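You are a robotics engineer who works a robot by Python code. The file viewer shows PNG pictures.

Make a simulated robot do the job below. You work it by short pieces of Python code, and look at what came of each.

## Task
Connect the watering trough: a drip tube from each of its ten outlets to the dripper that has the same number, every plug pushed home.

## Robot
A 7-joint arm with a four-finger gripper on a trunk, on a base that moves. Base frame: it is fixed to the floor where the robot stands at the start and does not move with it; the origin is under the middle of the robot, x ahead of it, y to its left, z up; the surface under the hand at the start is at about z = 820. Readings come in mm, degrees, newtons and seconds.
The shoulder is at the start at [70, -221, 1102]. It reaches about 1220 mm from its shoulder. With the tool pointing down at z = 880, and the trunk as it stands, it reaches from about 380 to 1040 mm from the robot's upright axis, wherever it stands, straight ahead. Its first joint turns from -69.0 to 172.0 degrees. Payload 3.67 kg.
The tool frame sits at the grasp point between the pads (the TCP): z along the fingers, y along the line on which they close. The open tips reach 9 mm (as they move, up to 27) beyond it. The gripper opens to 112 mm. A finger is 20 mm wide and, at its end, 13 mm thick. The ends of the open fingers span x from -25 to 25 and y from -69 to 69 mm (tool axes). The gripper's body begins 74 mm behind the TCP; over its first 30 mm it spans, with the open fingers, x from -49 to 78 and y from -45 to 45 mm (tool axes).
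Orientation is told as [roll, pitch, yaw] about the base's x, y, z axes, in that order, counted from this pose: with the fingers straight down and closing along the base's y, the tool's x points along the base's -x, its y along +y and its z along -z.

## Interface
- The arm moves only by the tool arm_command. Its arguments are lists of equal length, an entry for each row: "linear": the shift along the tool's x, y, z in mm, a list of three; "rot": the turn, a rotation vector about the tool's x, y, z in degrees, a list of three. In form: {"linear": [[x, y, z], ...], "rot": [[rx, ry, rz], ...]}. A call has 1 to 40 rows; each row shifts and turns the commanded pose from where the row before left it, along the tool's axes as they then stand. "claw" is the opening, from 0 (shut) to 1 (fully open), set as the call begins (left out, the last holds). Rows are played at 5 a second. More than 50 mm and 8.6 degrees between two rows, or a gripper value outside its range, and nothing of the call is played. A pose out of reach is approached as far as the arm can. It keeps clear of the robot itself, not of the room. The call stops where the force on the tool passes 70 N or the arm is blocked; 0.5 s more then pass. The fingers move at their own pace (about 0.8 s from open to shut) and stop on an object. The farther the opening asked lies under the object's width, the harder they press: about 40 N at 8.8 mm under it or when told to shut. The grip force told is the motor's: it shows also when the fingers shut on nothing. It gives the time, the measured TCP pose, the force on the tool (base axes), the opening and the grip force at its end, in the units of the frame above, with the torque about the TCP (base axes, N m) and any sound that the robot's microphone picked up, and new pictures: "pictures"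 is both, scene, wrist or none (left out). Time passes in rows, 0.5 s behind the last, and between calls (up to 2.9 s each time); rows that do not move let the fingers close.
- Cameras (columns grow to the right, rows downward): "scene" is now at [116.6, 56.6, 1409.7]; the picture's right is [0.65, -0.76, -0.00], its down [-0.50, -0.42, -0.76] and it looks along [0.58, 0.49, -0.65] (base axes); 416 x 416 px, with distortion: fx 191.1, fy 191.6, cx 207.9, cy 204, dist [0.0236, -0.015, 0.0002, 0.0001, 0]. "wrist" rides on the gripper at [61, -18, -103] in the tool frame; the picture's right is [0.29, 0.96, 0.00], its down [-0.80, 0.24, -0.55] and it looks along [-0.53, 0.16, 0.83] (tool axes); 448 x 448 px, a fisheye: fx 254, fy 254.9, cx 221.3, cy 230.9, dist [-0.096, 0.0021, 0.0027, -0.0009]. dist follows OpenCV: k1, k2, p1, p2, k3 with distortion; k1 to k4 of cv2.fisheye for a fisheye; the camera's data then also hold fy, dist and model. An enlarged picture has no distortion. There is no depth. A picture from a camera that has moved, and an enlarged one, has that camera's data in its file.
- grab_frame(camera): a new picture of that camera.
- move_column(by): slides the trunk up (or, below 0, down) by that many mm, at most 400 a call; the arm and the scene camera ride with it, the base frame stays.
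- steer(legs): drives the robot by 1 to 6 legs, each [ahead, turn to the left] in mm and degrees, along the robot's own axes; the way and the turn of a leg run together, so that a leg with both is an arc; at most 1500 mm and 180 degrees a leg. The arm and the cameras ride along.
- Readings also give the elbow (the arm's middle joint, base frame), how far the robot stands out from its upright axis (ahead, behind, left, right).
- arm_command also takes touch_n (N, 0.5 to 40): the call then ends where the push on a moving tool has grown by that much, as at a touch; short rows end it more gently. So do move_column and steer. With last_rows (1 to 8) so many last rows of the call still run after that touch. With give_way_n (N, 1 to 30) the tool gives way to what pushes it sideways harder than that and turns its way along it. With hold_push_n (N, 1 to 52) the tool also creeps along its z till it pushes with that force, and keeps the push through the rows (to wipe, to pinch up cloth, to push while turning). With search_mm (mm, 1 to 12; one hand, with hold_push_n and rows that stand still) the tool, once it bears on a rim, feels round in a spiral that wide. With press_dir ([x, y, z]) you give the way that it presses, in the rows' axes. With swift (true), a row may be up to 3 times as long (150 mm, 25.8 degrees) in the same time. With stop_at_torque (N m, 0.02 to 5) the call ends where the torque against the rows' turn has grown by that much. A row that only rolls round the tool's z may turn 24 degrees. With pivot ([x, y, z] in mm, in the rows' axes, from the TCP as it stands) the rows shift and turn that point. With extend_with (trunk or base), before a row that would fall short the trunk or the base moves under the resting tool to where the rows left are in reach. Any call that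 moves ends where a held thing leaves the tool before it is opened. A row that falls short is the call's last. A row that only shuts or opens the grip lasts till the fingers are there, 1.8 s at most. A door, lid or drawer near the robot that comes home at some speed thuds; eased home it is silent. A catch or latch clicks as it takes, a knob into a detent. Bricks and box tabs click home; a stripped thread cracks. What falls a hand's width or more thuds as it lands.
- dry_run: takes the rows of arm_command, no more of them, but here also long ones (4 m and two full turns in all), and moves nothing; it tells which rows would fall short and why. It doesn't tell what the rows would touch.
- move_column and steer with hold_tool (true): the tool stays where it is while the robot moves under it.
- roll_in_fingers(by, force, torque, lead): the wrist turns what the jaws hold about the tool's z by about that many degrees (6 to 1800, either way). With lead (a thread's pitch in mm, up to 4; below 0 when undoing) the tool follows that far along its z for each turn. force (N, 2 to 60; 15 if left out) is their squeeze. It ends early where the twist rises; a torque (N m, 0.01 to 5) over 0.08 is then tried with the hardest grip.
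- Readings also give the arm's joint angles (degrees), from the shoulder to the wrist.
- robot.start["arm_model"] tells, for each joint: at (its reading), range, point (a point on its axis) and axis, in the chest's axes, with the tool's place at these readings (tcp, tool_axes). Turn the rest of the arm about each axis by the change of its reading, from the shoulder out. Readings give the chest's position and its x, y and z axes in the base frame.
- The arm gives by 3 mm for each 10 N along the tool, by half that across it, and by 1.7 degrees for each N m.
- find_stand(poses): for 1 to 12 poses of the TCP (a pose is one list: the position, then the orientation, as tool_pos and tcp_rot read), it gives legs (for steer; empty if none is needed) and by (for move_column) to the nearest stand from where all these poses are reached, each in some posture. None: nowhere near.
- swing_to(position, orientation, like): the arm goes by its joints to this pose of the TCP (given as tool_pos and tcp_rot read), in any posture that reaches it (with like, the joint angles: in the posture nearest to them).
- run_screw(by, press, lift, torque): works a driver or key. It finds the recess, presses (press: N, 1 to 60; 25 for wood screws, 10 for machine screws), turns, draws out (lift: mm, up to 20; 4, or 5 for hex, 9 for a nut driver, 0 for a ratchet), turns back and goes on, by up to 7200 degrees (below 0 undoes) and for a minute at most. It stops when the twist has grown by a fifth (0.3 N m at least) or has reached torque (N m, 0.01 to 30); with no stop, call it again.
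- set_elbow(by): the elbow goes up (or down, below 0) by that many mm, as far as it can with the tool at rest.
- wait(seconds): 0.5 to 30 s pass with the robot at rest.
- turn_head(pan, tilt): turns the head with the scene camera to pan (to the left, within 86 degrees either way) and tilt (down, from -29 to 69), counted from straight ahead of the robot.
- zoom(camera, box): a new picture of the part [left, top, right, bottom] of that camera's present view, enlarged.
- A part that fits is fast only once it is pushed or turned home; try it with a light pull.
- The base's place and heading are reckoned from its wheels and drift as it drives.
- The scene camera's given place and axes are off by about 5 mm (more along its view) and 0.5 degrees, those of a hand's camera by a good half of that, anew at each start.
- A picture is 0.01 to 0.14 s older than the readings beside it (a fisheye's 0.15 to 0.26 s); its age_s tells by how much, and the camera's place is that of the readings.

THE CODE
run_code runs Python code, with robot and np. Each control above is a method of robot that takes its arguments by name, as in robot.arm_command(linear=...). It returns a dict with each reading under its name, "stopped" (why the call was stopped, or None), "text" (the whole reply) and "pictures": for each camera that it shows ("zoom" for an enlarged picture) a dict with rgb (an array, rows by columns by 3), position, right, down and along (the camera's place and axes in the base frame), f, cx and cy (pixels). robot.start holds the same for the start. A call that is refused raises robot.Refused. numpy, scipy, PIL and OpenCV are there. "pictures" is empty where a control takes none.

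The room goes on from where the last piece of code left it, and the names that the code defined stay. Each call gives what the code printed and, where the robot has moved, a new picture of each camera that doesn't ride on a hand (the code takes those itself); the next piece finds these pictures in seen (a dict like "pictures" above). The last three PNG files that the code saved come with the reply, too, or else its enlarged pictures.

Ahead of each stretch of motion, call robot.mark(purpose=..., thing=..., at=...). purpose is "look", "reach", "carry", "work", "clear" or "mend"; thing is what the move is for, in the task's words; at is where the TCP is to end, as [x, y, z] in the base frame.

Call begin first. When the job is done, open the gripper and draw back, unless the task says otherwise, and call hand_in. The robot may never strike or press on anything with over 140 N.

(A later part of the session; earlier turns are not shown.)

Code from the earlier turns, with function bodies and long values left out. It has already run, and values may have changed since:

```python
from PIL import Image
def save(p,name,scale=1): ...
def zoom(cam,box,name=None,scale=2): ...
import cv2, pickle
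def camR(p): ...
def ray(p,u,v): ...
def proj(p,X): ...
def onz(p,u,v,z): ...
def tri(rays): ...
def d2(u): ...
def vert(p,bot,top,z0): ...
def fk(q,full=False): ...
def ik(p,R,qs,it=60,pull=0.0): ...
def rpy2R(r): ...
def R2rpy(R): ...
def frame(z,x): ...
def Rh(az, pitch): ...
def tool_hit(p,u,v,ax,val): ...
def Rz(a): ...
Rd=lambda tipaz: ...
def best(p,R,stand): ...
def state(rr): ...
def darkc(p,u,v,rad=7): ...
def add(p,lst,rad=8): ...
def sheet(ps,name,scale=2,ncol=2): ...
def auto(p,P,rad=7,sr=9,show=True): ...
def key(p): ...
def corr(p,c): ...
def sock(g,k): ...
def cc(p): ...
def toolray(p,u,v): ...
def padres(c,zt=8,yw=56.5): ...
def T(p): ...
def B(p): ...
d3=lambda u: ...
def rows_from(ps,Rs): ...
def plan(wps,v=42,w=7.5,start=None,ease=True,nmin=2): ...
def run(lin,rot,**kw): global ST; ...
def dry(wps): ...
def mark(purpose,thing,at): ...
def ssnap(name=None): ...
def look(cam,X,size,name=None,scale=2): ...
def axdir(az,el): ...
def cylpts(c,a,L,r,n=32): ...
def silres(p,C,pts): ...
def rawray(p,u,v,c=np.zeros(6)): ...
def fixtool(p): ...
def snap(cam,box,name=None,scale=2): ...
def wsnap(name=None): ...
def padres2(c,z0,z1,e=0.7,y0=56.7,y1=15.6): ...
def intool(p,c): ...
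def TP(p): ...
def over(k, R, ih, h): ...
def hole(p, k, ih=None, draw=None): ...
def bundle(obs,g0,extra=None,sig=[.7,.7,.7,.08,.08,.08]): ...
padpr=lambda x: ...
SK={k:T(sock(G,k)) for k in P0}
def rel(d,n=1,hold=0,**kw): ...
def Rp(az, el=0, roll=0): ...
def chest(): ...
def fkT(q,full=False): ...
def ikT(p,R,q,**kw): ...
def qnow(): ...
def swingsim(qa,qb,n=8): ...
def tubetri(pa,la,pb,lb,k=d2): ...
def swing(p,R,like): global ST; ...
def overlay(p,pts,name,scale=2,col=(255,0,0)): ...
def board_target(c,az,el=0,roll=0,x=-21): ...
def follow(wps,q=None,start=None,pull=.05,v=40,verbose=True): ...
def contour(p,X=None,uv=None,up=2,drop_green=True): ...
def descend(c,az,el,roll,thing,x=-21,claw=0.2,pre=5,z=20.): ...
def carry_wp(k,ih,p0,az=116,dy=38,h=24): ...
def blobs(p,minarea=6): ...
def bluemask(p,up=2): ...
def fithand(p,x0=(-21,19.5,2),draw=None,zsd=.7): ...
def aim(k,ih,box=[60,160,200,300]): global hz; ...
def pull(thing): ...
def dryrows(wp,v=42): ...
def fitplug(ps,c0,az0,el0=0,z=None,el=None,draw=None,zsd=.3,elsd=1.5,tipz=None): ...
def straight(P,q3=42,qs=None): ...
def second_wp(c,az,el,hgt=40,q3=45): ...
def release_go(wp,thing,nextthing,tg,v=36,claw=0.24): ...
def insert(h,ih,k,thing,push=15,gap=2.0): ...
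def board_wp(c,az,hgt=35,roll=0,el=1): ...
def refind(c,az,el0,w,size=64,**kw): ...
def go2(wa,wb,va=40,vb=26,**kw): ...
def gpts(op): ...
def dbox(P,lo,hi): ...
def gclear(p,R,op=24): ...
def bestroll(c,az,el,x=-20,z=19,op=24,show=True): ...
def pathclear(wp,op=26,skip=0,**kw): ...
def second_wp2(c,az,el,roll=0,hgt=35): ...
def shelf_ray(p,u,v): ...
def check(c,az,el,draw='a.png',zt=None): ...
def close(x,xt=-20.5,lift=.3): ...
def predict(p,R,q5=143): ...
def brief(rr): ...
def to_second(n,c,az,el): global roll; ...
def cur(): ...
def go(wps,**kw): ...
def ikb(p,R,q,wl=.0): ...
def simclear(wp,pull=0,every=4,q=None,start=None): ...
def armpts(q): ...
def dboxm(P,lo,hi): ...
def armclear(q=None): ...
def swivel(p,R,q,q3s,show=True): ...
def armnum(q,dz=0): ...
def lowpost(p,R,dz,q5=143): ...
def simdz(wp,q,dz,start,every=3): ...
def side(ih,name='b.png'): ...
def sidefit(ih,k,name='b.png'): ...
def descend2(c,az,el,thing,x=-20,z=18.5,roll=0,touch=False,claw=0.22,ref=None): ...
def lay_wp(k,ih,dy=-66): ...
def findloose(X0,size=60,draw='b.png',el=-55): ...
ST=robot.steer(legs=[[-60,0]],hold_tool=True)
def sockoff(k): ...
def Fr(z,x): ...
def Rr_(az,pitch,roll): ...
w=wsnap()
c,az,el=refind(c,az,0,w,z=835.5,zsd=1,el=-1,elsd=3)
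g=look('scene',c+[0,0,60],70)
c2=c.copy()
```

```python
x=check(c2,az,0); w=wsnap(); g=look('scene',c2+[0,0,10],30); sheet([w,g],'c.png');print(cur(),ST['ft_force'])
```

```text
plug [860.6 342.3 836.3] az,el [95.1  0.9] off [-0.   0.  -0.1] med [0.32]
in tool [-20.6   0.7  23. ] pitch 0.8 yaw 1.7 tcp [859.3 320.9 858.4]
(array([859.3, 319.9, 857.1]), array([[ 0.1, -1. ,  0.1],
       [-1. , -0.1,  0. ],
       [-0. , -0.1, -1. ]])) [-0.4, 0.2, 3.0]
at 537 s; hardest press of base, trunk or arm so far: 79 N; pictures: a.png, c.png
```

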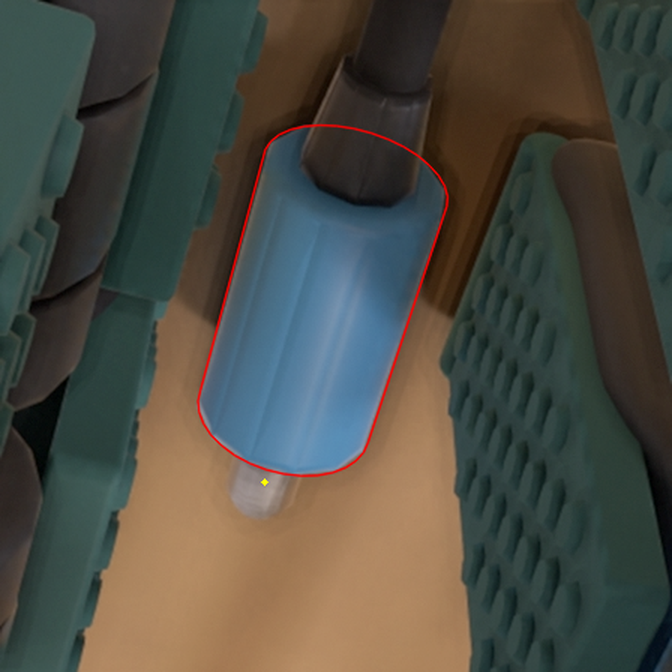

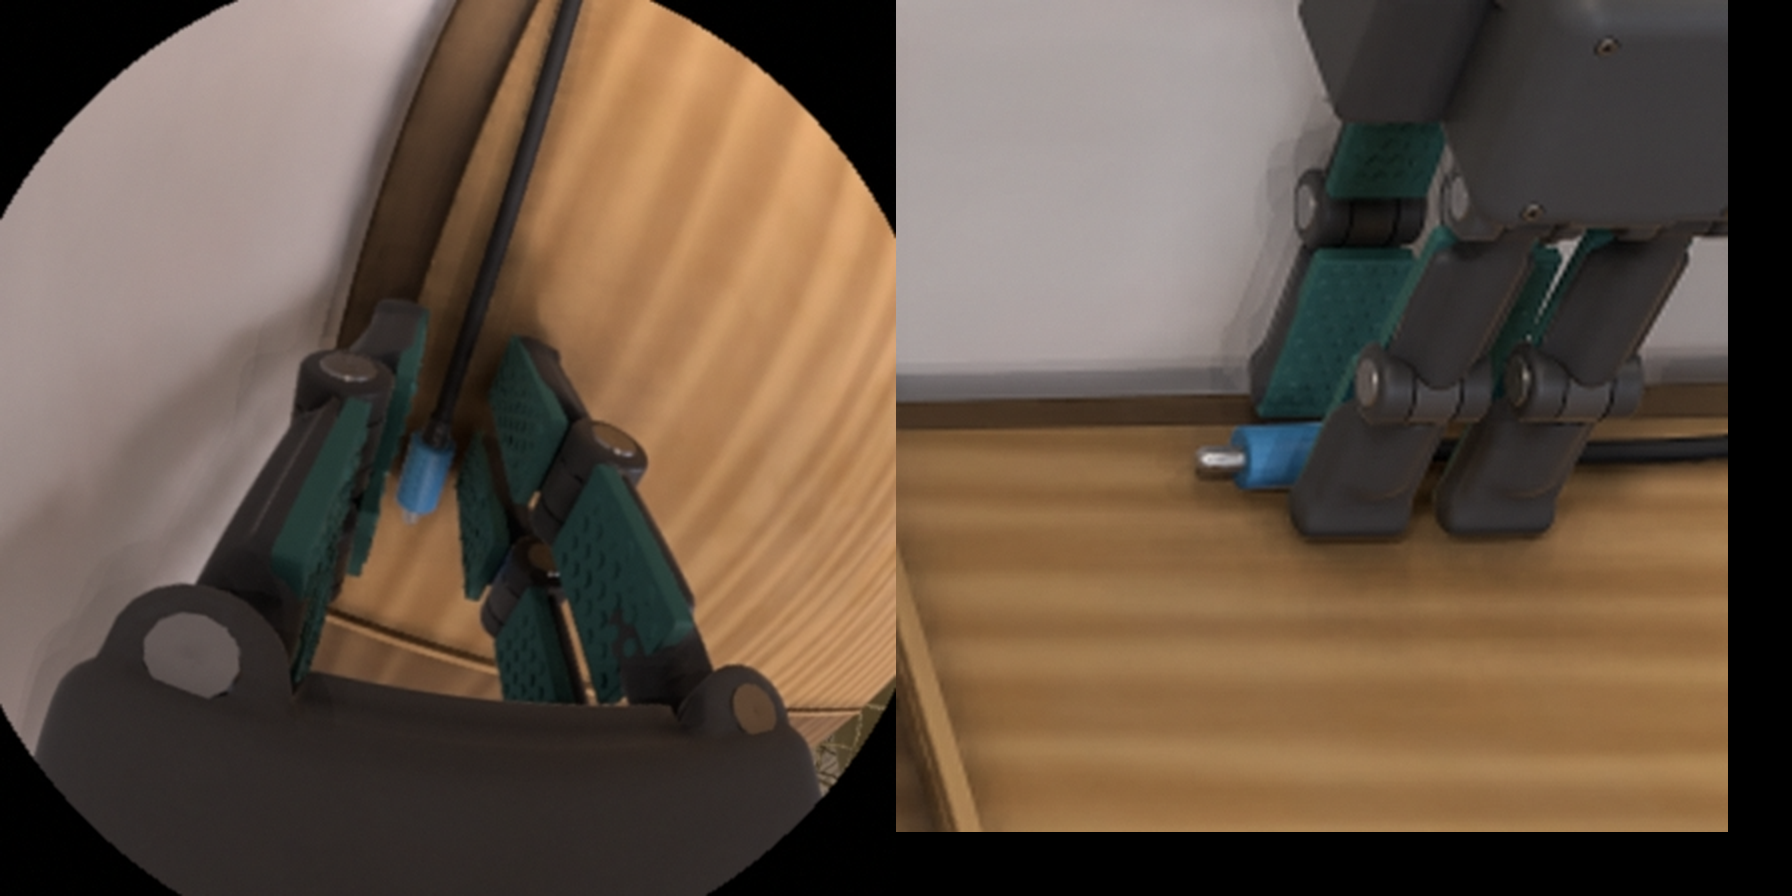

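```python
close(x,xt=-20.5,lift=0)
```

```text
t=537.6 pos=[858.3 321.  857.5] F=[-0.7 -0.2  2. ] w=13.0 q=[113, 43, 24, 74, 128, 43, 106] stop=
    ['mean force: [-0.56, -0.06, 1.4]', 'stops so far: 2']
at 538 s; hardest press of base, trunk or arm so far: 79 N; pictures: scene
```

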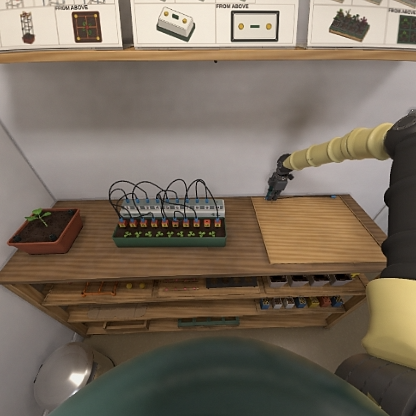

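```python
hh=snap('wrist',[185,210,245,270]);ih=fithand(hh,x0=(-20.7,22.8,1.5),draw='a.png');print(ih,cur(),SK['d9'])
Rd=Rh(-6,ih[2]);hvd=over('d9',Rd,ih,24)-Rd[:,1]*1.5;print(hvd)
p0,Rr=cur()
wp=[(p0-Rr[:,2]*22+[-4,2,0],Rr),((790,350,925),Rh(-84,84)),((670,385,950),Rh(-80,82)),((525,445,975),Rh(-70,76)),((450,570,995),Rh(-48,62)),((465,660,1005),Rh(-24,36)),((530,688,995),Rh(-9,10)),(hvd,Rd)]
dryrows(wp,36);pathclear(wp,skip=5);q=simclear(wp)
```

```text
in hand x,z,pitch,y [-20.4  22.8   1.5  -0.2] med 0.43 87
[-20.4  22.8   1.5  -0.2] (array([858.3, 321. , 857.5]), array([[ 0.1, -1. ,  0.1],
       [-1. , -0.1,  0. ],
       [-0. , -0.1, -1. ]])) [601.  684.7 925.5]
[579.  688.5 981.2]
28 every row is in reach
path clearance bench,trough,drippers [53.2 64.6  7.5] [ 0 68 68] 69
[115, 43, 23, 75, 127, 43, 107] 0 elbow [ 447.  206. 1368.] wrist [ 825.  312. 1088.] axis to manifold,drippers,bench,shelf [344. 406. 258. 184.]
[125, 38, 16, 86, 124, 51, 114] 0 elbow [ 433.  235. 1443.] wrist [ 785.  374. 1146.] axis to manifold,drippers,bench,shelf [314. 371. 316. 142.]
[134, 37, 10, 102, 117, 47, 123] 0 elbow [ 396.  230. 1501.] wrist [ 693.  405. 1165.] axis to manifold,drippers,bench,shelf [300. 330. 335. 152.]
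[142, 33, 6, 117, 110, 42, 132] 0 elbow [ 367.  252. 1555.] wrist [ 597.  444. 1179.] axis to manifold,drippers,bench,shelf [297. 308. 349. 178.]
[146, 26, 5, 130, 101, 39, 143] 0 elbow [ 348.  305. 1603.] wrist [ 503.  498. 1190.] axis to manifold,drippers,bench,shelf [320. 302. 360. 215.]
[146, 14, 13, 139, 90, 40, 157] 0 elbow [ 346.  415. 1635.] wrist [ 418.  591. 1193.] axis to manifold,drippers,bench,shelf [359. 317. 363. 249.]
[145, 3, 22, 141, 83, 45, 165] 0 elbow [ 338.  518. 1641.] wrist [ 364.  669. 1185.] axis to manifold,drippers,bench,shelf [394. 341. 355. 273.]
[143, -4, 27, 141, 74, 55, 172] 0 elbow [ 337.  590. 1627.] wrist [ 325.  716. 1162.] axis to manifold,drippers,bench,shelf [414. 352. 332. 278.]
[135, -3, 32, 141, 64, 76, 172] 0 elbow [ 388.  589. 1578.] wrist [ 297.  734. 1128.] axis to manifold,drippers,bench,shelf [422. 352. 298. 227.]
[126, -2, 32, 139, 51, 95, 172] 0 elbow [ 438.  592. 1513.] wrist [ 295.  734. 1076.] axis to manifold,drippers,bench,shelf [404. 328. 246. 177.]
[120, -4, 24, 133, 36, 105, 172] 0 elbow [ 461.  612. 1463.] wrist [ 334.  717. 1011.] axis to manifold,drippers,bench,shelf [346. 266. 181. 155.]
[117, -4, 21, 130, 32, 107, 171] 0 elbow [ 471.  609. 1444.] wrist [359. 712. 987.] axis to manifold,drippers,bench,shelf [317. 235. 157. 148.]
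at 538 s; hardest press of base, trunk or arm so far: 79 N; pictures: scene, a.png
```

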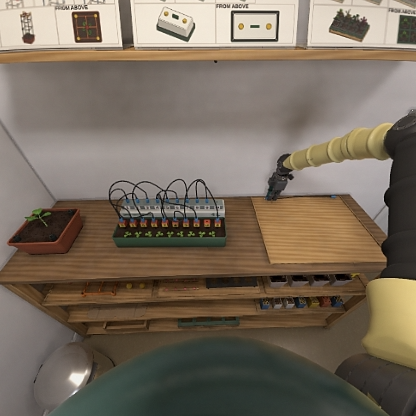

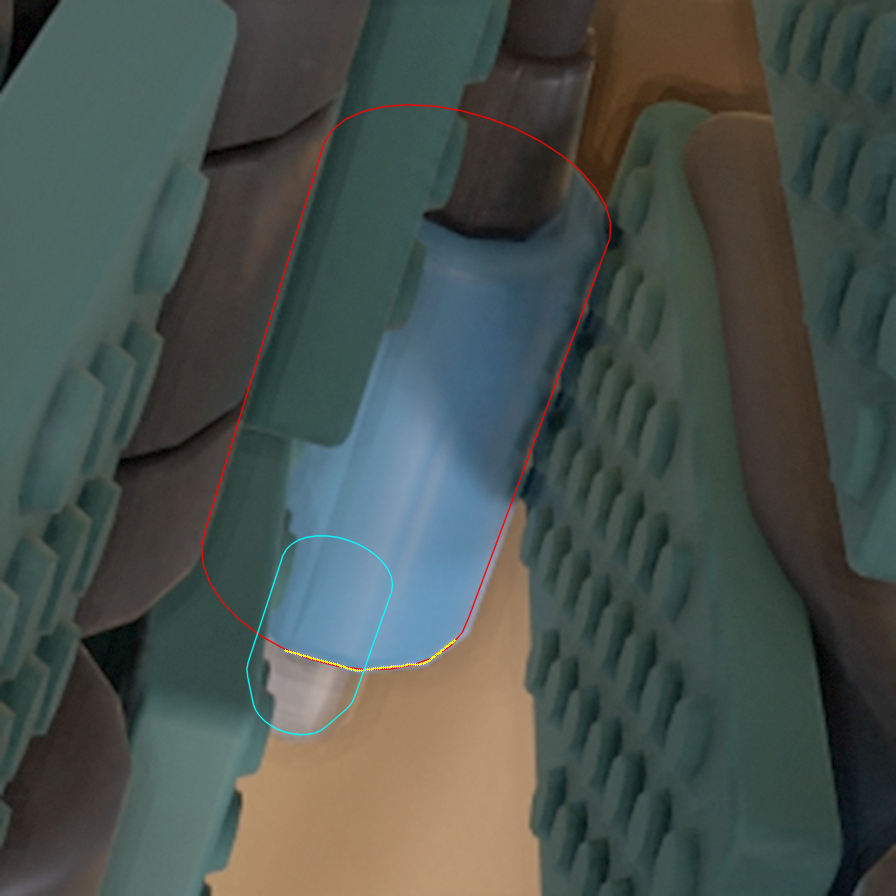

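```python
wp=[(p0-Rr[:,2]*22+[-4,2,0],Rr),((790,350,925),Rh(-84,84)),((670,390,950),Rh(-80,82)),((535,455,975),Rh(-70,76)),((465,570,992),Rh(-48,62)),((478,658,1002),Rh(-24,36)),((532,687,994),Rh(-9,10)),(hvd,Rd)]
dryrows(wp,36);pathclear(wp,skip=5)
mark('carry','drip tube 10, dripper plug',hvd);go(wp,v=36)
```

```text
27 every row is in reach
path clearance bench,trough,drippers [53.4 64.6  7.5] [ 0 66 66] 67
t=543.9 pos=[576.1 686.3 979.9] F=[-0.3 -0.6  0.9] w=12.8 q=[118, -5, 20, 130, 32, 106, 172] stop=
    ['stops so far: 2']
at 544 s; hardest press of base, trunk or arm so far: 79 N; pictures: scene
```

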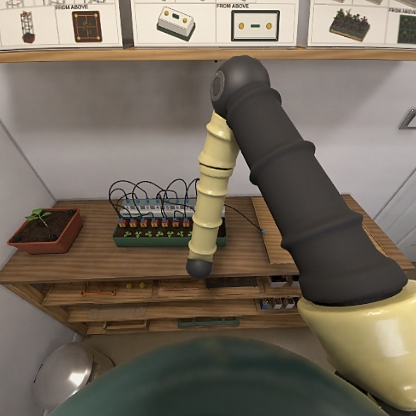

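```python
ih,hl,w,g=aim('d9',ih,[150,150,310,310]);print(ih,hl)
```

```text
in hand x,z,pitch,y [-20.2  22.8   1.6  -0.4] med 0.6 80
hole d9 off [-0.73, 0.06] r 3.57 n 39 score 1616 in tool [-54.5   0.5  25.3]
[-20.2  22.8   1.6  -0.4] [-54.5   0.5  25.3]
at 548 s; hardest press of base, trunk or arm so far: 79 N; pictures: a.png, c.png
```

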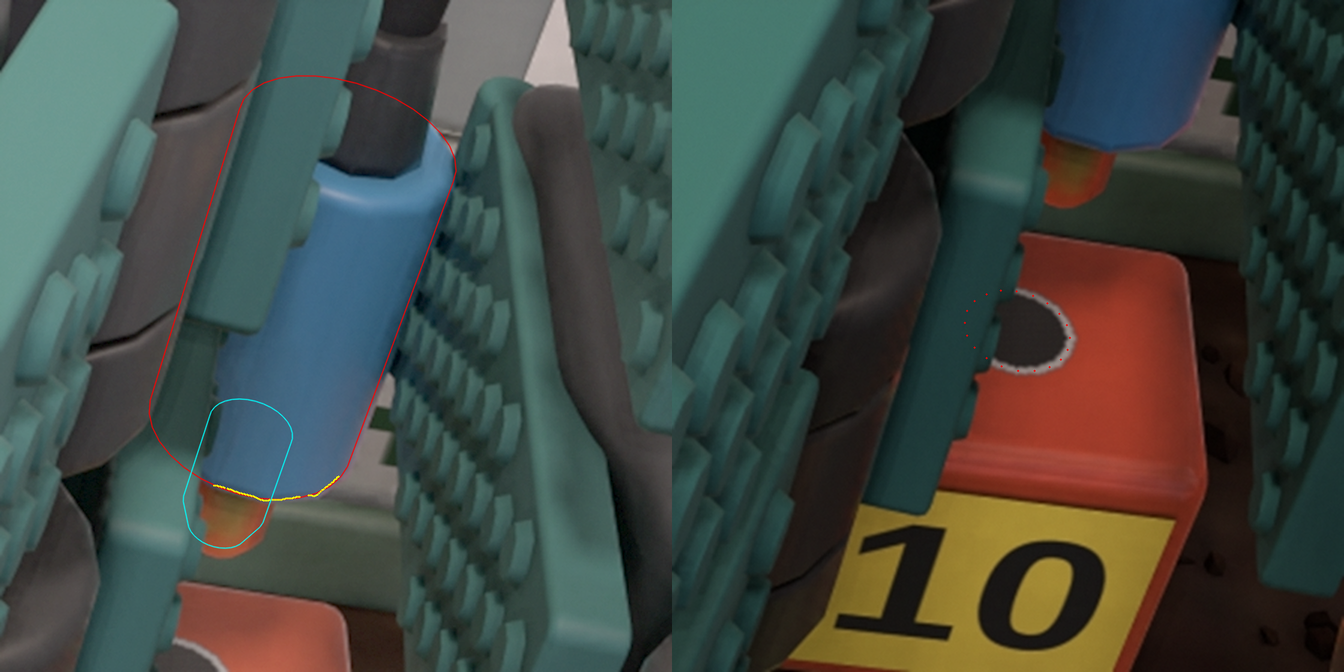

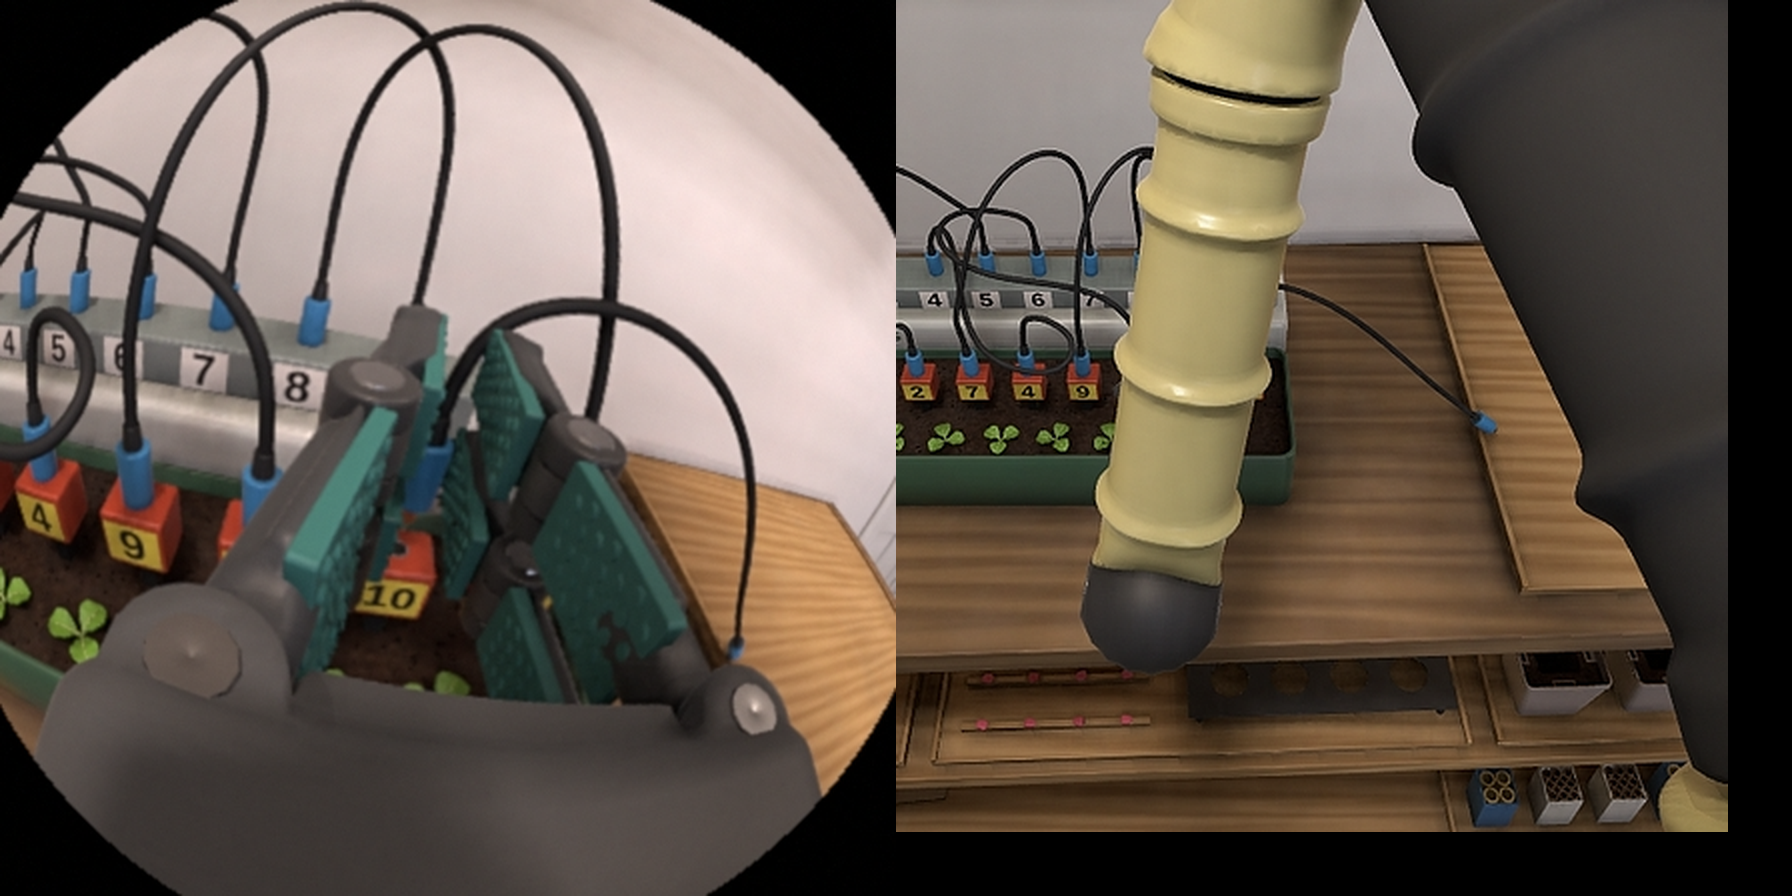

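```python
ok=insert(hl,ih,'d9','drip tube 10 plug into dripper 10');print(ok)
```

```text
move [-12.8   0.5   1.9]
t=552.0 pos=[576.8 686.5 957.5] F=[-2.6 -1.2  2.2] w=12.8 q=[114, -5, 20, 128, 31, 108, 173] stop=stopped in row 16: the force on the tool changed by as much as
    ['heard: snap', 'stops so far: 2']
shoulder over socket [-1.8 -0.4  0.5]
t=553.4 pos=[577.  686.6 957.8] F=[-1.3  0.3  0.6] w=12.8 q=[115, -4, 20, 129, 31, 108, 172] stop=stopped in row 3: the force on the tool changed by as much as 
    ['stops so far: 2']
True
at 553 s; hardest press of base, trunk or arm so far: 79 N; pictures: scene
```

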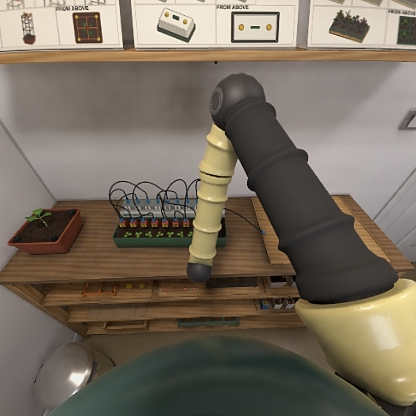

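```python
g=look('scene',np.array([595,420,840.]),40,'a.png')
bl=blobs(g,60);print([(T(onz(cc(g),*uv,842)),a) for uv,a in bl])
X=T(onz(cc(g),*bl[0][0],842))
c,az,el=fitplug([look('scene',X,30)],X,265,-40,tipz=830.5,zsd=1,el=-40,elsd=8,draw='b.png')
w=wsnap();print(proj(cc(w),B(c)))
```

```text
[(array([611.9, 422.1, 842. ]), np.float64(983.5))]
plug [612.8 423.6 842.4] az,el [289.8 -44.5] off [0.  0.  1.3] med [0.1]
[[376.6 317. ]]
at 554 s; hardest press of base, trunk or arm so far: 79 N; pictures: a.png, b.png
```

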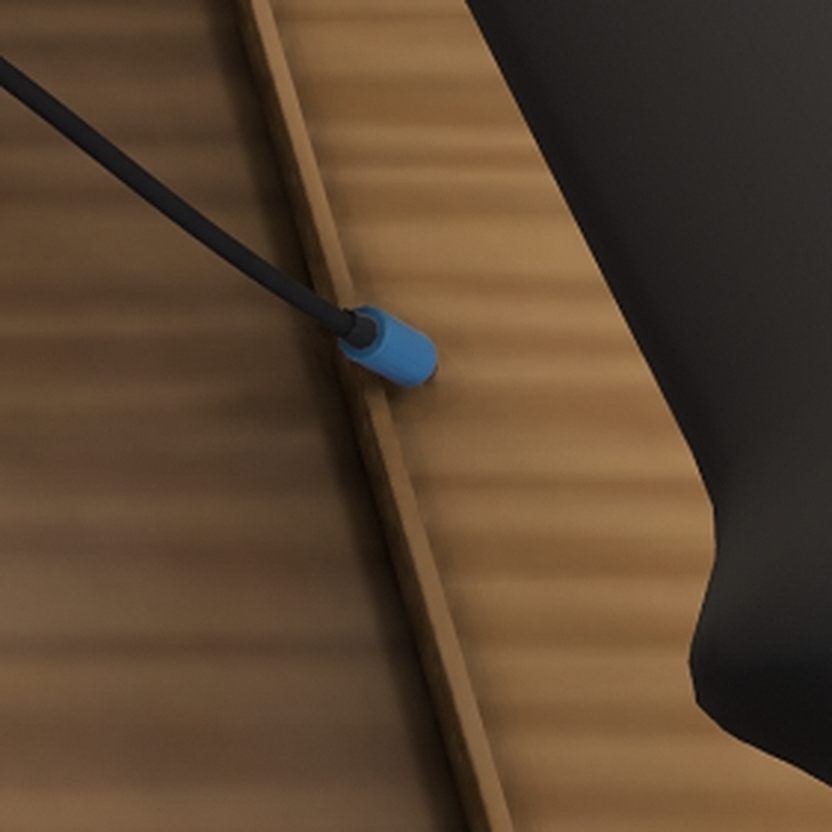

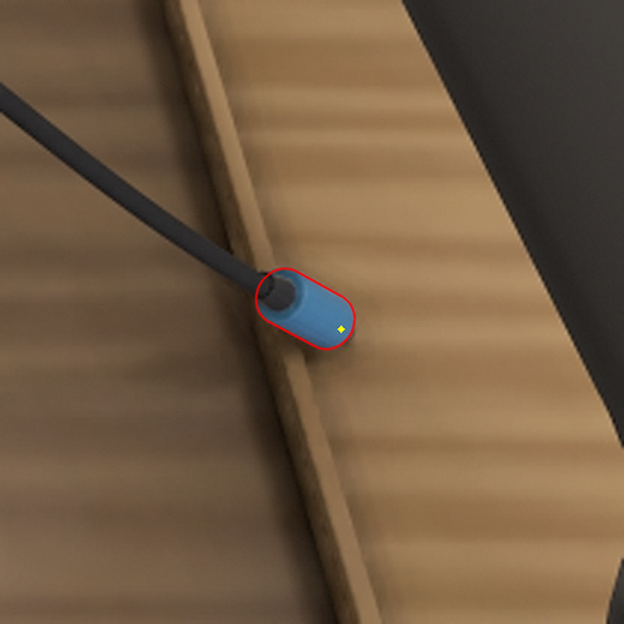

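```python
h=look('wrist',c,30);gs=look('scene',c,30)
Image.fromarray(h['rgb']).resize((896,896),Image.LANCZOS).save('a.png')
try:
    c_,az_,el_=fitplug([gs,h],c,az,el,tipz=831.5,zsd=2,draw='b.png')
except Exception as e: print(e)
```

```text
plug [611.6 423.9 844. ] az,el [288.6 -43.9] off [ 0.3 -0.6  1.2 -0.   0.   0.1] med [0.14, 0.54]
at 554 s; hardest press of base, trunk or arm so far: 79 N; pictures: a.png, b.png
```

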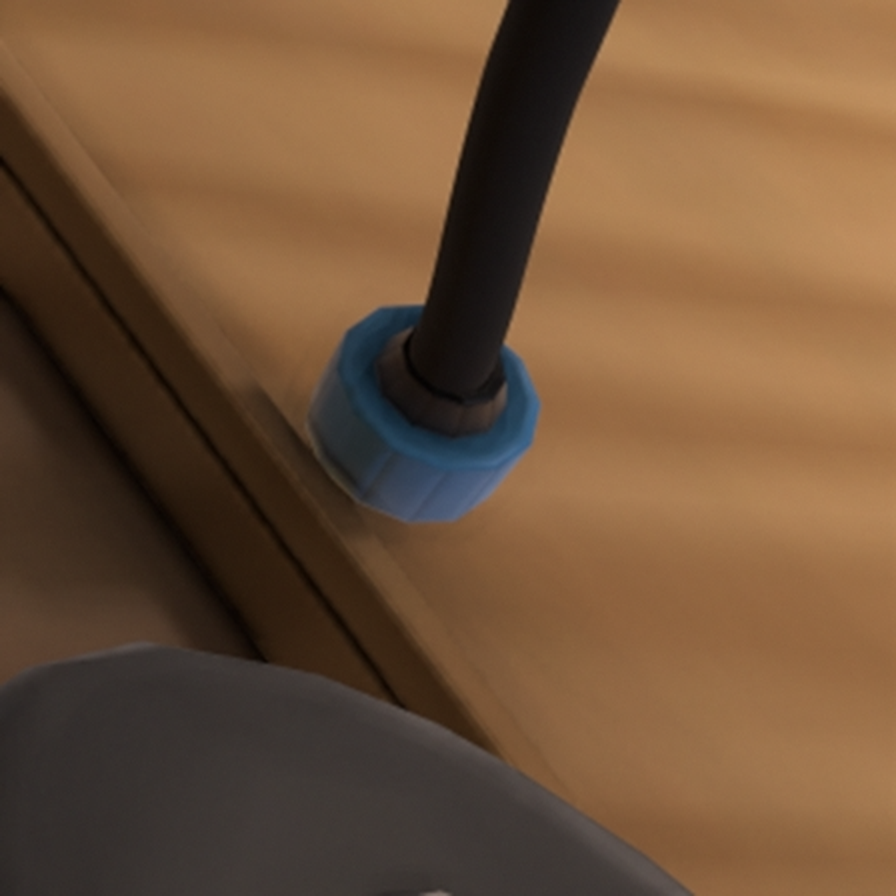

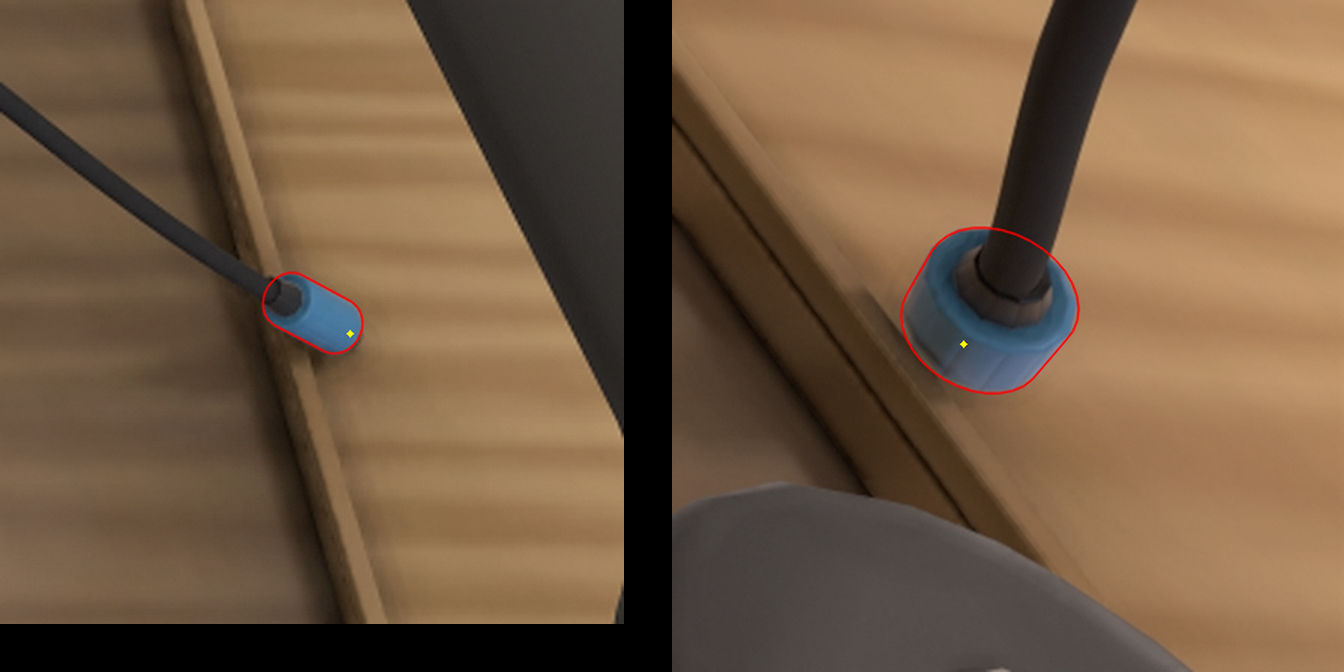

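```python
c,az,el=c_,az_,el_
print('lip',T(onz(cc(g),372/2,400/2,835)),T(onz(cc(g),495/2,800/2,835)))
p0,Rr=cur();R=Rp(az,el+1.5,0);tg=c-R@np.array([-20.5,0,21]);hv=tg-R[:,2]*33;print(tg,hv)
wp=[(p0-Rr[:,2]*35+[0,0,2],Rr),(p0+[-62,-18,22],Rh(6,16)),((512,560,985),Rh(48,42)),((568,425,942),Rh(90,54)),(hv,R)]
dryrows(wp,38);pathclear(wp,skip=3);q=simclear(wp)
```

```text
lip [603.3 427.4 835. ] [499.4 423.7 835. ]
[611.2 424.8 873.3] [618.3 403.8 897.7]
21 would fall short: row 5, 6, 7, 8, 9, 10, 11, 12, 13, 14, 15, 16 (row 5: joint 4 at its end (1 is at the shoulder); short by 5.0 mm and 2.0 degrees; another posture of the arm reaches the last pose; with extend_with the robot looks for a place from which the rows are in reach)
path clearance bench,trough,drippers [42.3 44.7 10.3] [45  0  0] 46
[114, -4, 21, 130, 31, 110, 172] 0 elbow [ 481.  615. 1416.] wrist [345. 710. 964.] axis to manifold,drippers,bench,shelf [318. 239. 134. 151.]
[118, 1, 22, 139, 24, 104, 169] 0 elbow [ 476.  573. 1453.] wrist [ 302.  672. 1016.] axis to manifold,drippers,bench,shelf [369. 295. 186. 142.]
[125, 8, 16, 144, 8, 89, 162] 7 elbow [ 462.  500. 1502.] wrist [ 317.  609. 1056.] axis to manifold,drippers,bench,shelf [376. 299. 226. 150.]
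[132, 15, 6, 144, -11, 68, 158] 18 elbow [ 431.  423. 1547.] wrist [ 356.  537. 1085.] axis to manifold,drippers,bench,shelf [358. 292. 255. 178.]
[141, 23, -2, 144, -30, 48, 157] 0 elbow [ 382.  337. 1583.] wrist [ 377.  469. 1120.] axis to manifold,drippers,bench,shelf [375. 322. 290. 226.]
[147, 36, -6, 139, -51, 23, 158] 0 elbow [ 330.  219. 1570.] wrist [ 422.  408. 1137.] axis to manifold,drippers,bench,shelf [378. 341. 307. 265.]
[153, 65, 1, 130, -62, -15, 143] 0 elbow [ 241.   31. 1412.] wrist [ 480.  344. 1135.] axis to manifold,drippers,bench,shelf [382. 362. 305. 338.]
[144, 73, 13, 119, -52, -37, 118] 0 elbow [ 236.    7. 1345.] wrist [ 548.  300. 1125.] axis to manifold,drippers,bench,shelf [381. 379. 295. 339.]
[128, 70, 26, 107, -39, -49, 92] 0 elbow [ 280.   27. 1327.] wrist [ 620.  272. 1090.] axis to manifold,drippers,bench,shelf [372. 385. 260. 325.]
[119, 67, 32, 99, -31, -55, 78] 0 elbow [ 317.   50. 1316.] wrist [ 666.  262. 1061.] axis to manifold,drippers,bench,shelf [367. 386. 231. 314.]
at 554 s; hardest press of base, trunk or arm so far: 79 N; pictures: scene
```

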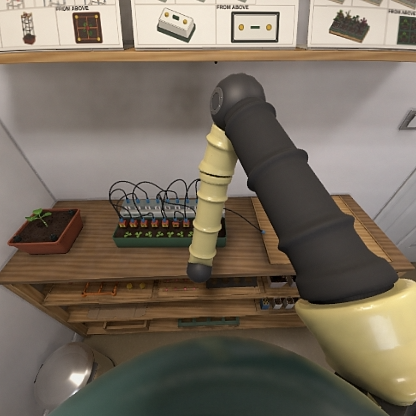

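```python
wp=[(p0-Rr[:,2]*35+[0,0,2],Rr),((533,662,964),Rh(10,5)),((535,610,964),Rh(30,10)),((534,535,958),Rh(56,21)),((575,430,930),Rh(90,40)),(hv,R)]
dryrows(wp,38);pathclear(wp,skip=3);q=simclear(wp)
```

```text
20 would fall short: row 12, 13, 14, 15, 16, 17, 18, 19 (row 12: joint 7 at its end (1 is at the shoulder); short by 17.0 mm and 6.0 degrees; another posture of the arm reaches the last pose; with extend_with the robot looks for a place from which the rows are in reach)
path clearance bench,trough,drippers [42.3 41.7 10. ] [43 18  0] 44
[114, -4, 21, 130, 31, 110, 172] 0 elbow [ 481.  615. 1416.] wrist [345. 710. 964.] axis to manifold,drippers,bench,shelf [318. 239. 134. 151.]
[115, -2, 16, 137, 16, 110, 172] 0 elbow [ 483.  592. 1427.] wrist [314. 648. 980.] axis to manifold,drippers,bench,shelf [345. 270. 150. 146.]
[118, 3, 4, 141, -9, 103, 171] 0 elbow [ 484.  540. 1450.] wrist [330. 553. 994.] axis to manifold,drippers,bench,shelf [344. 271. 164. 134.]
[122, 8, -8, 140, -35, 94, 171] 0 elbow [ 475.  487. 1479.] wrist [ 361.  463. 1012.] axis to manifold,drippers,bench,shelf [353. 288. 182. 135.]
[127, 16, -16, 136, -60, 78, 172] 0 elbow [ 453.  401. 1510.] wrist [ 402.  386. 1032.] axis to manifold,drippers,bench,shelf [365. 316. 202. 155.]
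[140, 48, -9, 130, -89, 37, 172] 9 elbow [ 339.  136. 1477.] wrist [ 446.  329. 1049.] axis to manifold,drippers,bench,shelf [378. 345. 219. 270.]
[128, 16, -27, 124, -90, 69, 172] 50 elbow [ 449.  393. 1516.] wrist [ 479.  283. 1048.] axis to manifold,drippers,bench,shelf [396. 374. 218. 160.]
[107, -8, -51, 114, -90, 100, 172] 54 elbow [ 497.  615. 1366.] wrist [ 555.  247. 1062.] axis to manifold,drippers,bench,shelf [347. 345. 232. 158.]
[94, -14, -65, 102, -90, 109, 172] 34 elbow [ 495.  667. 1258.] wrist [ 640.  252. 1061.] axis to manifold,drippers,bench,shelf [274. 277. 231. 250.]
[93, -15, -66, 101, -90, 109, 172] 33 elbow [ 495.  669. 1252.] wrist [ 647.  254. 1060.] axis to manifold,drippers,bench,shelf [269. 272. 230. 256.]
at 554 s; hardest press of base, trunk or arm so far: 79 N; pictures: scene
```

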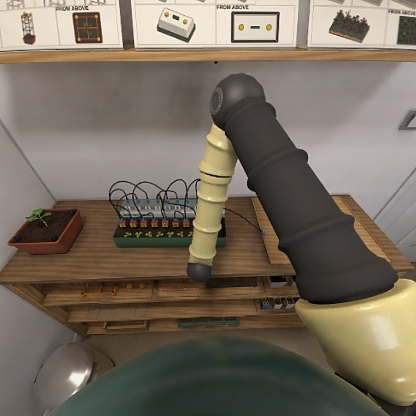

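```python
w=wsnap();Image.fromarray(w['rgb']).resize((896,896),Image.LANCZOS).save('a.png')
TB=np.array([(601,685,955),(599,678,980),(596,655,997),(594,620,997),(593,570,978),(595,520,942),(600,470,893),(606,440,858)],float)
L8=np.array([(601,639,950),(603,641,1000),(615,652,1060),(650,685,1095)],float)
dens=lambda P:np.vstack([np.linspace(P[i],P[i+1],8) for i in range(len(P)-1)])
OB=np.vstack([dens(TB),dens(L8)])
from scipy.spatial import cKDTree
kt=cKDTree(OB)
def evalwp(wp,show=False):
    ps,Rs=plan(wp,v=24,w=4);q=qnow();j4=0;em=0;dm=99
    for i,(p,R_) in enumerate(zip(ps[1:],Rs[1:])):
        q,e=ikb(p,R_,q);j4=max(j4,q[3]);em=max(em,e)
        if 2<i<len(ps)-3: dm=min(dm,kt.query(p+gpts(27)@R_.T)[0].min())
    return round(j4,1),round(em,1),round(dm,1),q.round().tolist(),len(ps)
for a1,a2,a3 in [(((532,680,976),Rh(2,24)),((530,655,985),Rh(24,46)),((530,570,978),Rh(56,55))),
                 (((534,682,974),Rh(0,20)),((532,660,985),Rh(20,46)),((530,570,978),Rh(54,55))),
                 (((534,682,974),Rh(0,20)),((536,650,985),Rh(20,46)),((536,550,970),Rh(54,55)))]:
    wp=[(p0-Rr[:,2]*33+[0,0,2],Rr),a1,a2,a3,((575,435,938),Rh(90,54)),(hv,R)]
    print(evalwp(wp));dryrows(wp,38)
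```

```text
(np.float64(141.8), np.float64(0.1), np.float64(16.4), [125.0, 62.0, 21.0, 99.0, -23.0, -52.0, 71.0], 39)
22 every row is in reach
(np.float64(141.4), np.float64(0.1), np.float64(16.2), [125.0, 61.0, 20.0, 99.0, -22.0, -52.0, 70.0], 40)
23 every row is in reach
(np.float64(141.3), np.float64(0.1), np.float64(14.0), [125.0, 61.0, 21.0, 99.0, -22.0, -52.0, 71.0], 40)
23 every row is in reach
at 554 s; hardest press of base, trunk or arm so far: 79 N; pictures: scene, a.png
```

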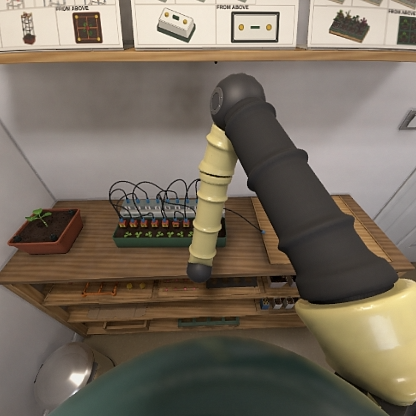

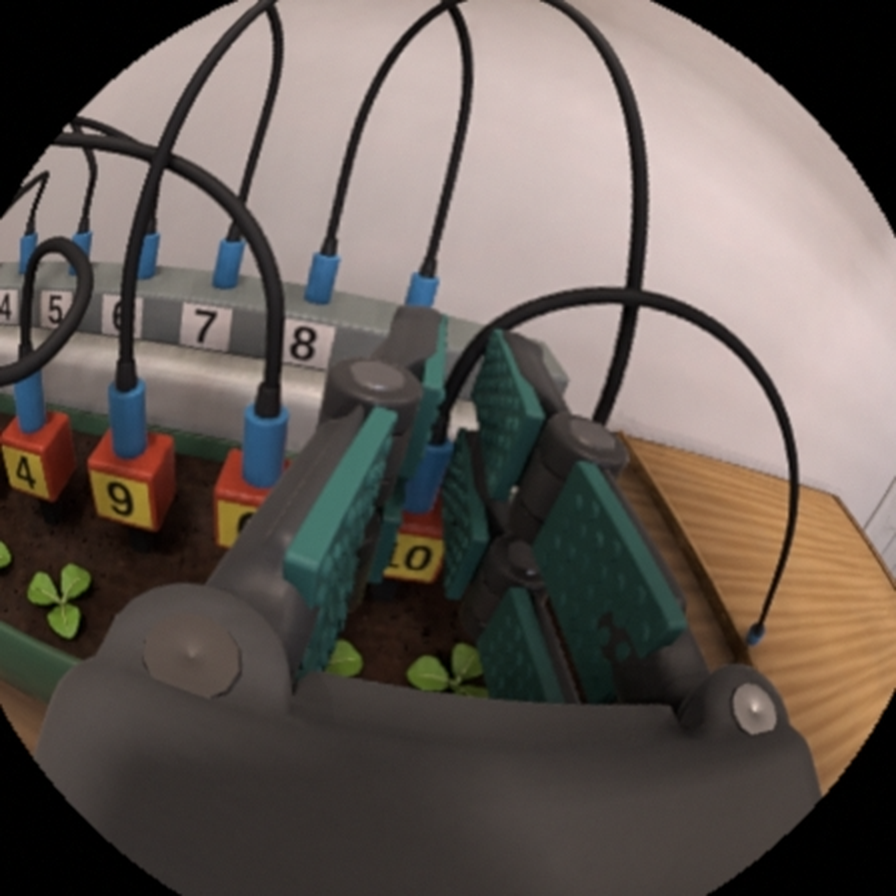

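```python
gs=look('scene',np.array([595,520,920.]),70,'b.png')
W=np.array([(455,380),(490,328),(560,299),(630,295),(700,320),(755,370),(785,430),(793,490),(785,550),(765,615)])/2.
Wd=np.vstack([np.linspace(W[i],W[i+1],3,endpoint=False) for i in range(len(W)-1)])
Gs=cv2.GaussianBlur(gs['rgb'].astype(np.float32),(0,0),1)
for uv in Wd[9:]:
    o,d=ray(cc(w),*uv);o,d=T(o),T(d);Xs=np.arange(550,625,1.);P=o+d*((Xs-o[0])/d[0])[:,None];u=proj(cc(gs),B(P)).round().astype(int)
    okk=(u>=0).all(1)&(u<416).all(1)
    if okk.sum()<5: continue
    v=Gs[u[okk,1],u[okk,0]];s=v.sum(1)+2*(v[:,0]-v[:,2]);i=s.argmin();print(uv.round(),P[okk][i].round(),round(float(s[i])))
```

```text
[315. 148.] [ 624.  635. 1002.] 438
[327. 152.] [ 624.  625. 1002.] 384
[338. 156.] [ 621.  617. 1003.] 384
[350. 160.] [ 623.  605. 1004.] 303
[359. 168.] [ 598.  616. 1005.] 75
[368. 177.] [ 597.  607. 1003.] 82
[378. 185.] [ 595.  598. 1002.] 85
[382. 195.] [594. 590. 998.] 85
[388. 205.] [594. 579. 993.] 87
[392. 215.] [ 553.  623. 1000.] 77
[394. 225.] [551. 620. 997.] 27
[395. 235.] [592. 553. 975.] 89
[396. 245.] [591. 543. 967.] 76
[395. 255.] [593. 532. 957.] 87
[394. 265.] [594. 521. 946.] 79
[392. 275.] [594. 510. 935.] 82
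[389. 286.] [596. 496. 919.] 84
[386. 297.] [599. 478. 899.] 84
at 554 s; hardest press of base, trunk or arm so far: 79 N; pictures: b.png
```

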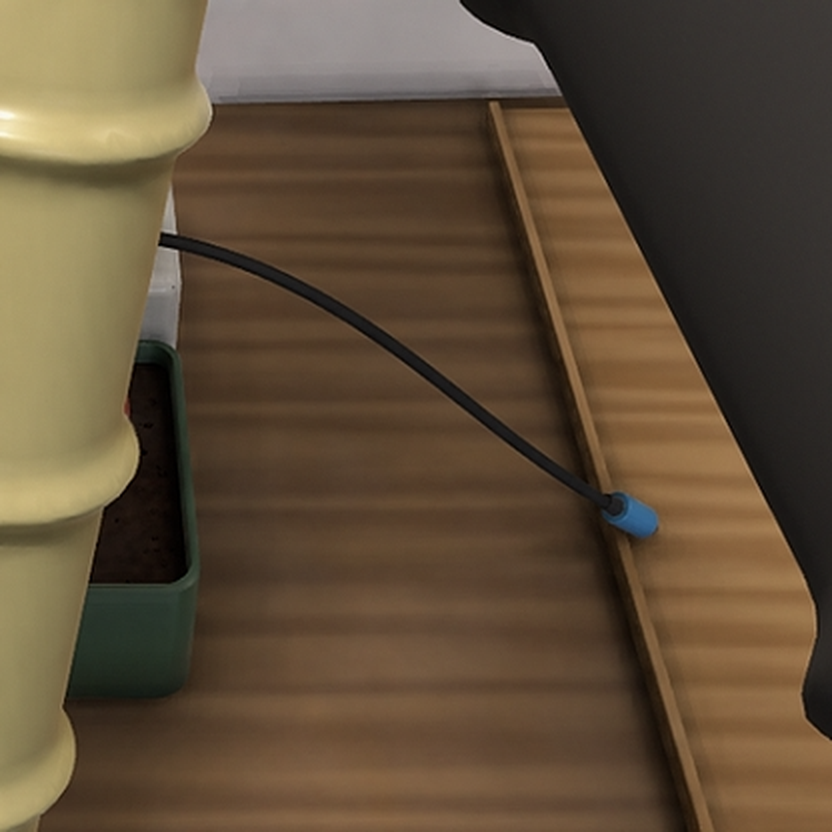

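```python
wp=[(p0-Rr[:,2]*33+[0,0,2],Rr),((534,682,974),Rh(0,20)),((532,660,985),Rh(20,46)),((530,570,978),Rh(54,55)),((575,435,938),Rh(90,54)),(hv,R)]
cl=pathclear(wp,skip=3);q=simclear(wp,every=5)
assert cl.min()>5
release_go(wp,'drip tube 10 plug in dripper 10','drip tube 10, outlet plug',tg,v=38)
```

```text
path clearance bench,trough,drippers [42.3 44.7 10.2] [50  0  0] 51
[114, -4, 21, 130, 31, 110, 172] 0 elbow [ 481.  615. 1416.] wrist [345. 710. 964.] axis to manifold,drippers,bench,shelf [318. 239. 134. 151.]
[120, 4, 26, 138, 28, 96, 164] 0 elbow [ 475.  540. 1469.] wrist [ 323.  687. 1037.] axis to manifold,drippers,bench,shelf [362. 286. 207. 139.]
[129, 14, 24, 141, 22, 72, 152] 0 elbow [ 444.  447. 1532.] wrist [ 350.  643. 1102.] axis to manifold,drippers,bench,shelf [364. 295. 272. 167.]
[138, 20, 18, 140, 17, 44, 141] 0 elbow [ 400.  381. 1577.] wrist [ 393.  596. 1147.] axis to manifold,drippers,bench,shelf [349. 294. 317. 209.]
[142, 28, 9, 138, 1, 25, 130] 0 elbow [ 368.  294. 1579.] wrist [ 428.  516. 1156.] axis to manifold,drippers,bench,shelf [339. 298. 326. 234.]
[146, 40, 2, 133, -14, 3, 118] 0 elbow [ 330.  193. 1549.] wrist [ 473.  429. 1154.] axis to manifold,drippers,bench,shelf [344. 318. 324. 250.]
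[146, 55, 1, 121, -25, -22, 101] 0 elbow [ 295.   93. 1467.] wrist [ 541.  332. 1130.] axis to manifold,drippers,bench,shelf [360. 356. 300. 273.]
[134, 62, 13, 107, -25, -44, 81] 0 elbow [ 311.   64. 1386.] wrist [ 624.  275. 1088.] axis to manifold,drippers,bench,shelf [367. 381. 258. 284.]
[125, 61, 20, 99, -22, -52, 70] 0 elbow [ 337.   76. 1359.] wrist [ 666.  262. 1061.] axis to manifold,drippers,bench,shelf [367. 386. 231. 281.]
t=554.2 pos=[578.6 687.1 956.7] F=[ 0.6 -0.7  0.1] w=27.0 q=[115, -4, 20, 128, 31, 108, 172] stop=
    ['mean force: [-0.22, 0.08, 0.63]', 'stops so far: 2']
t=559.1 pos=[617.3 404.1 898.2] F=[-0.9  0.8  0. ] w=27.0 q=[126, 60, 18, 99, -19, -52, 68] stop=
    ['stops so far: 2']
at 559 s; hardest press of base, trunk or arm so far: 79 N; pictures: scene
```

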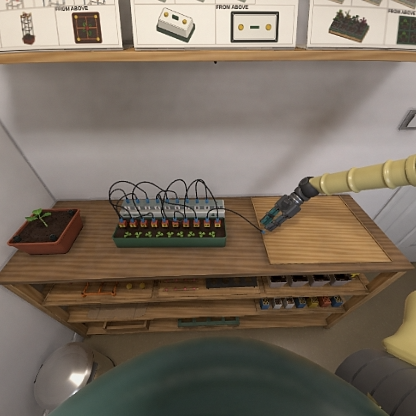

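```python
w=wsnap(); c,az,el=refind(c,az,el,w)
print(c,az,el)
g=snap('scene',[150,160,310,320]); sheet([w,g],'c.png')
```

```text
plug [611.3 422.  845.1] az,el [289.  -46.8] off [ 0.  -0.  -0.1] med [0.3]
in tool [-20.4  -1.1  52.3] tcp [619.2 402.8 897.3]
[611.3 422.  845.1] 289.0036828752343 -46.80979210385611
at 559 s; hardest press of base, trunk or arm so far: 79 N; pictures: a.png, c.png
```

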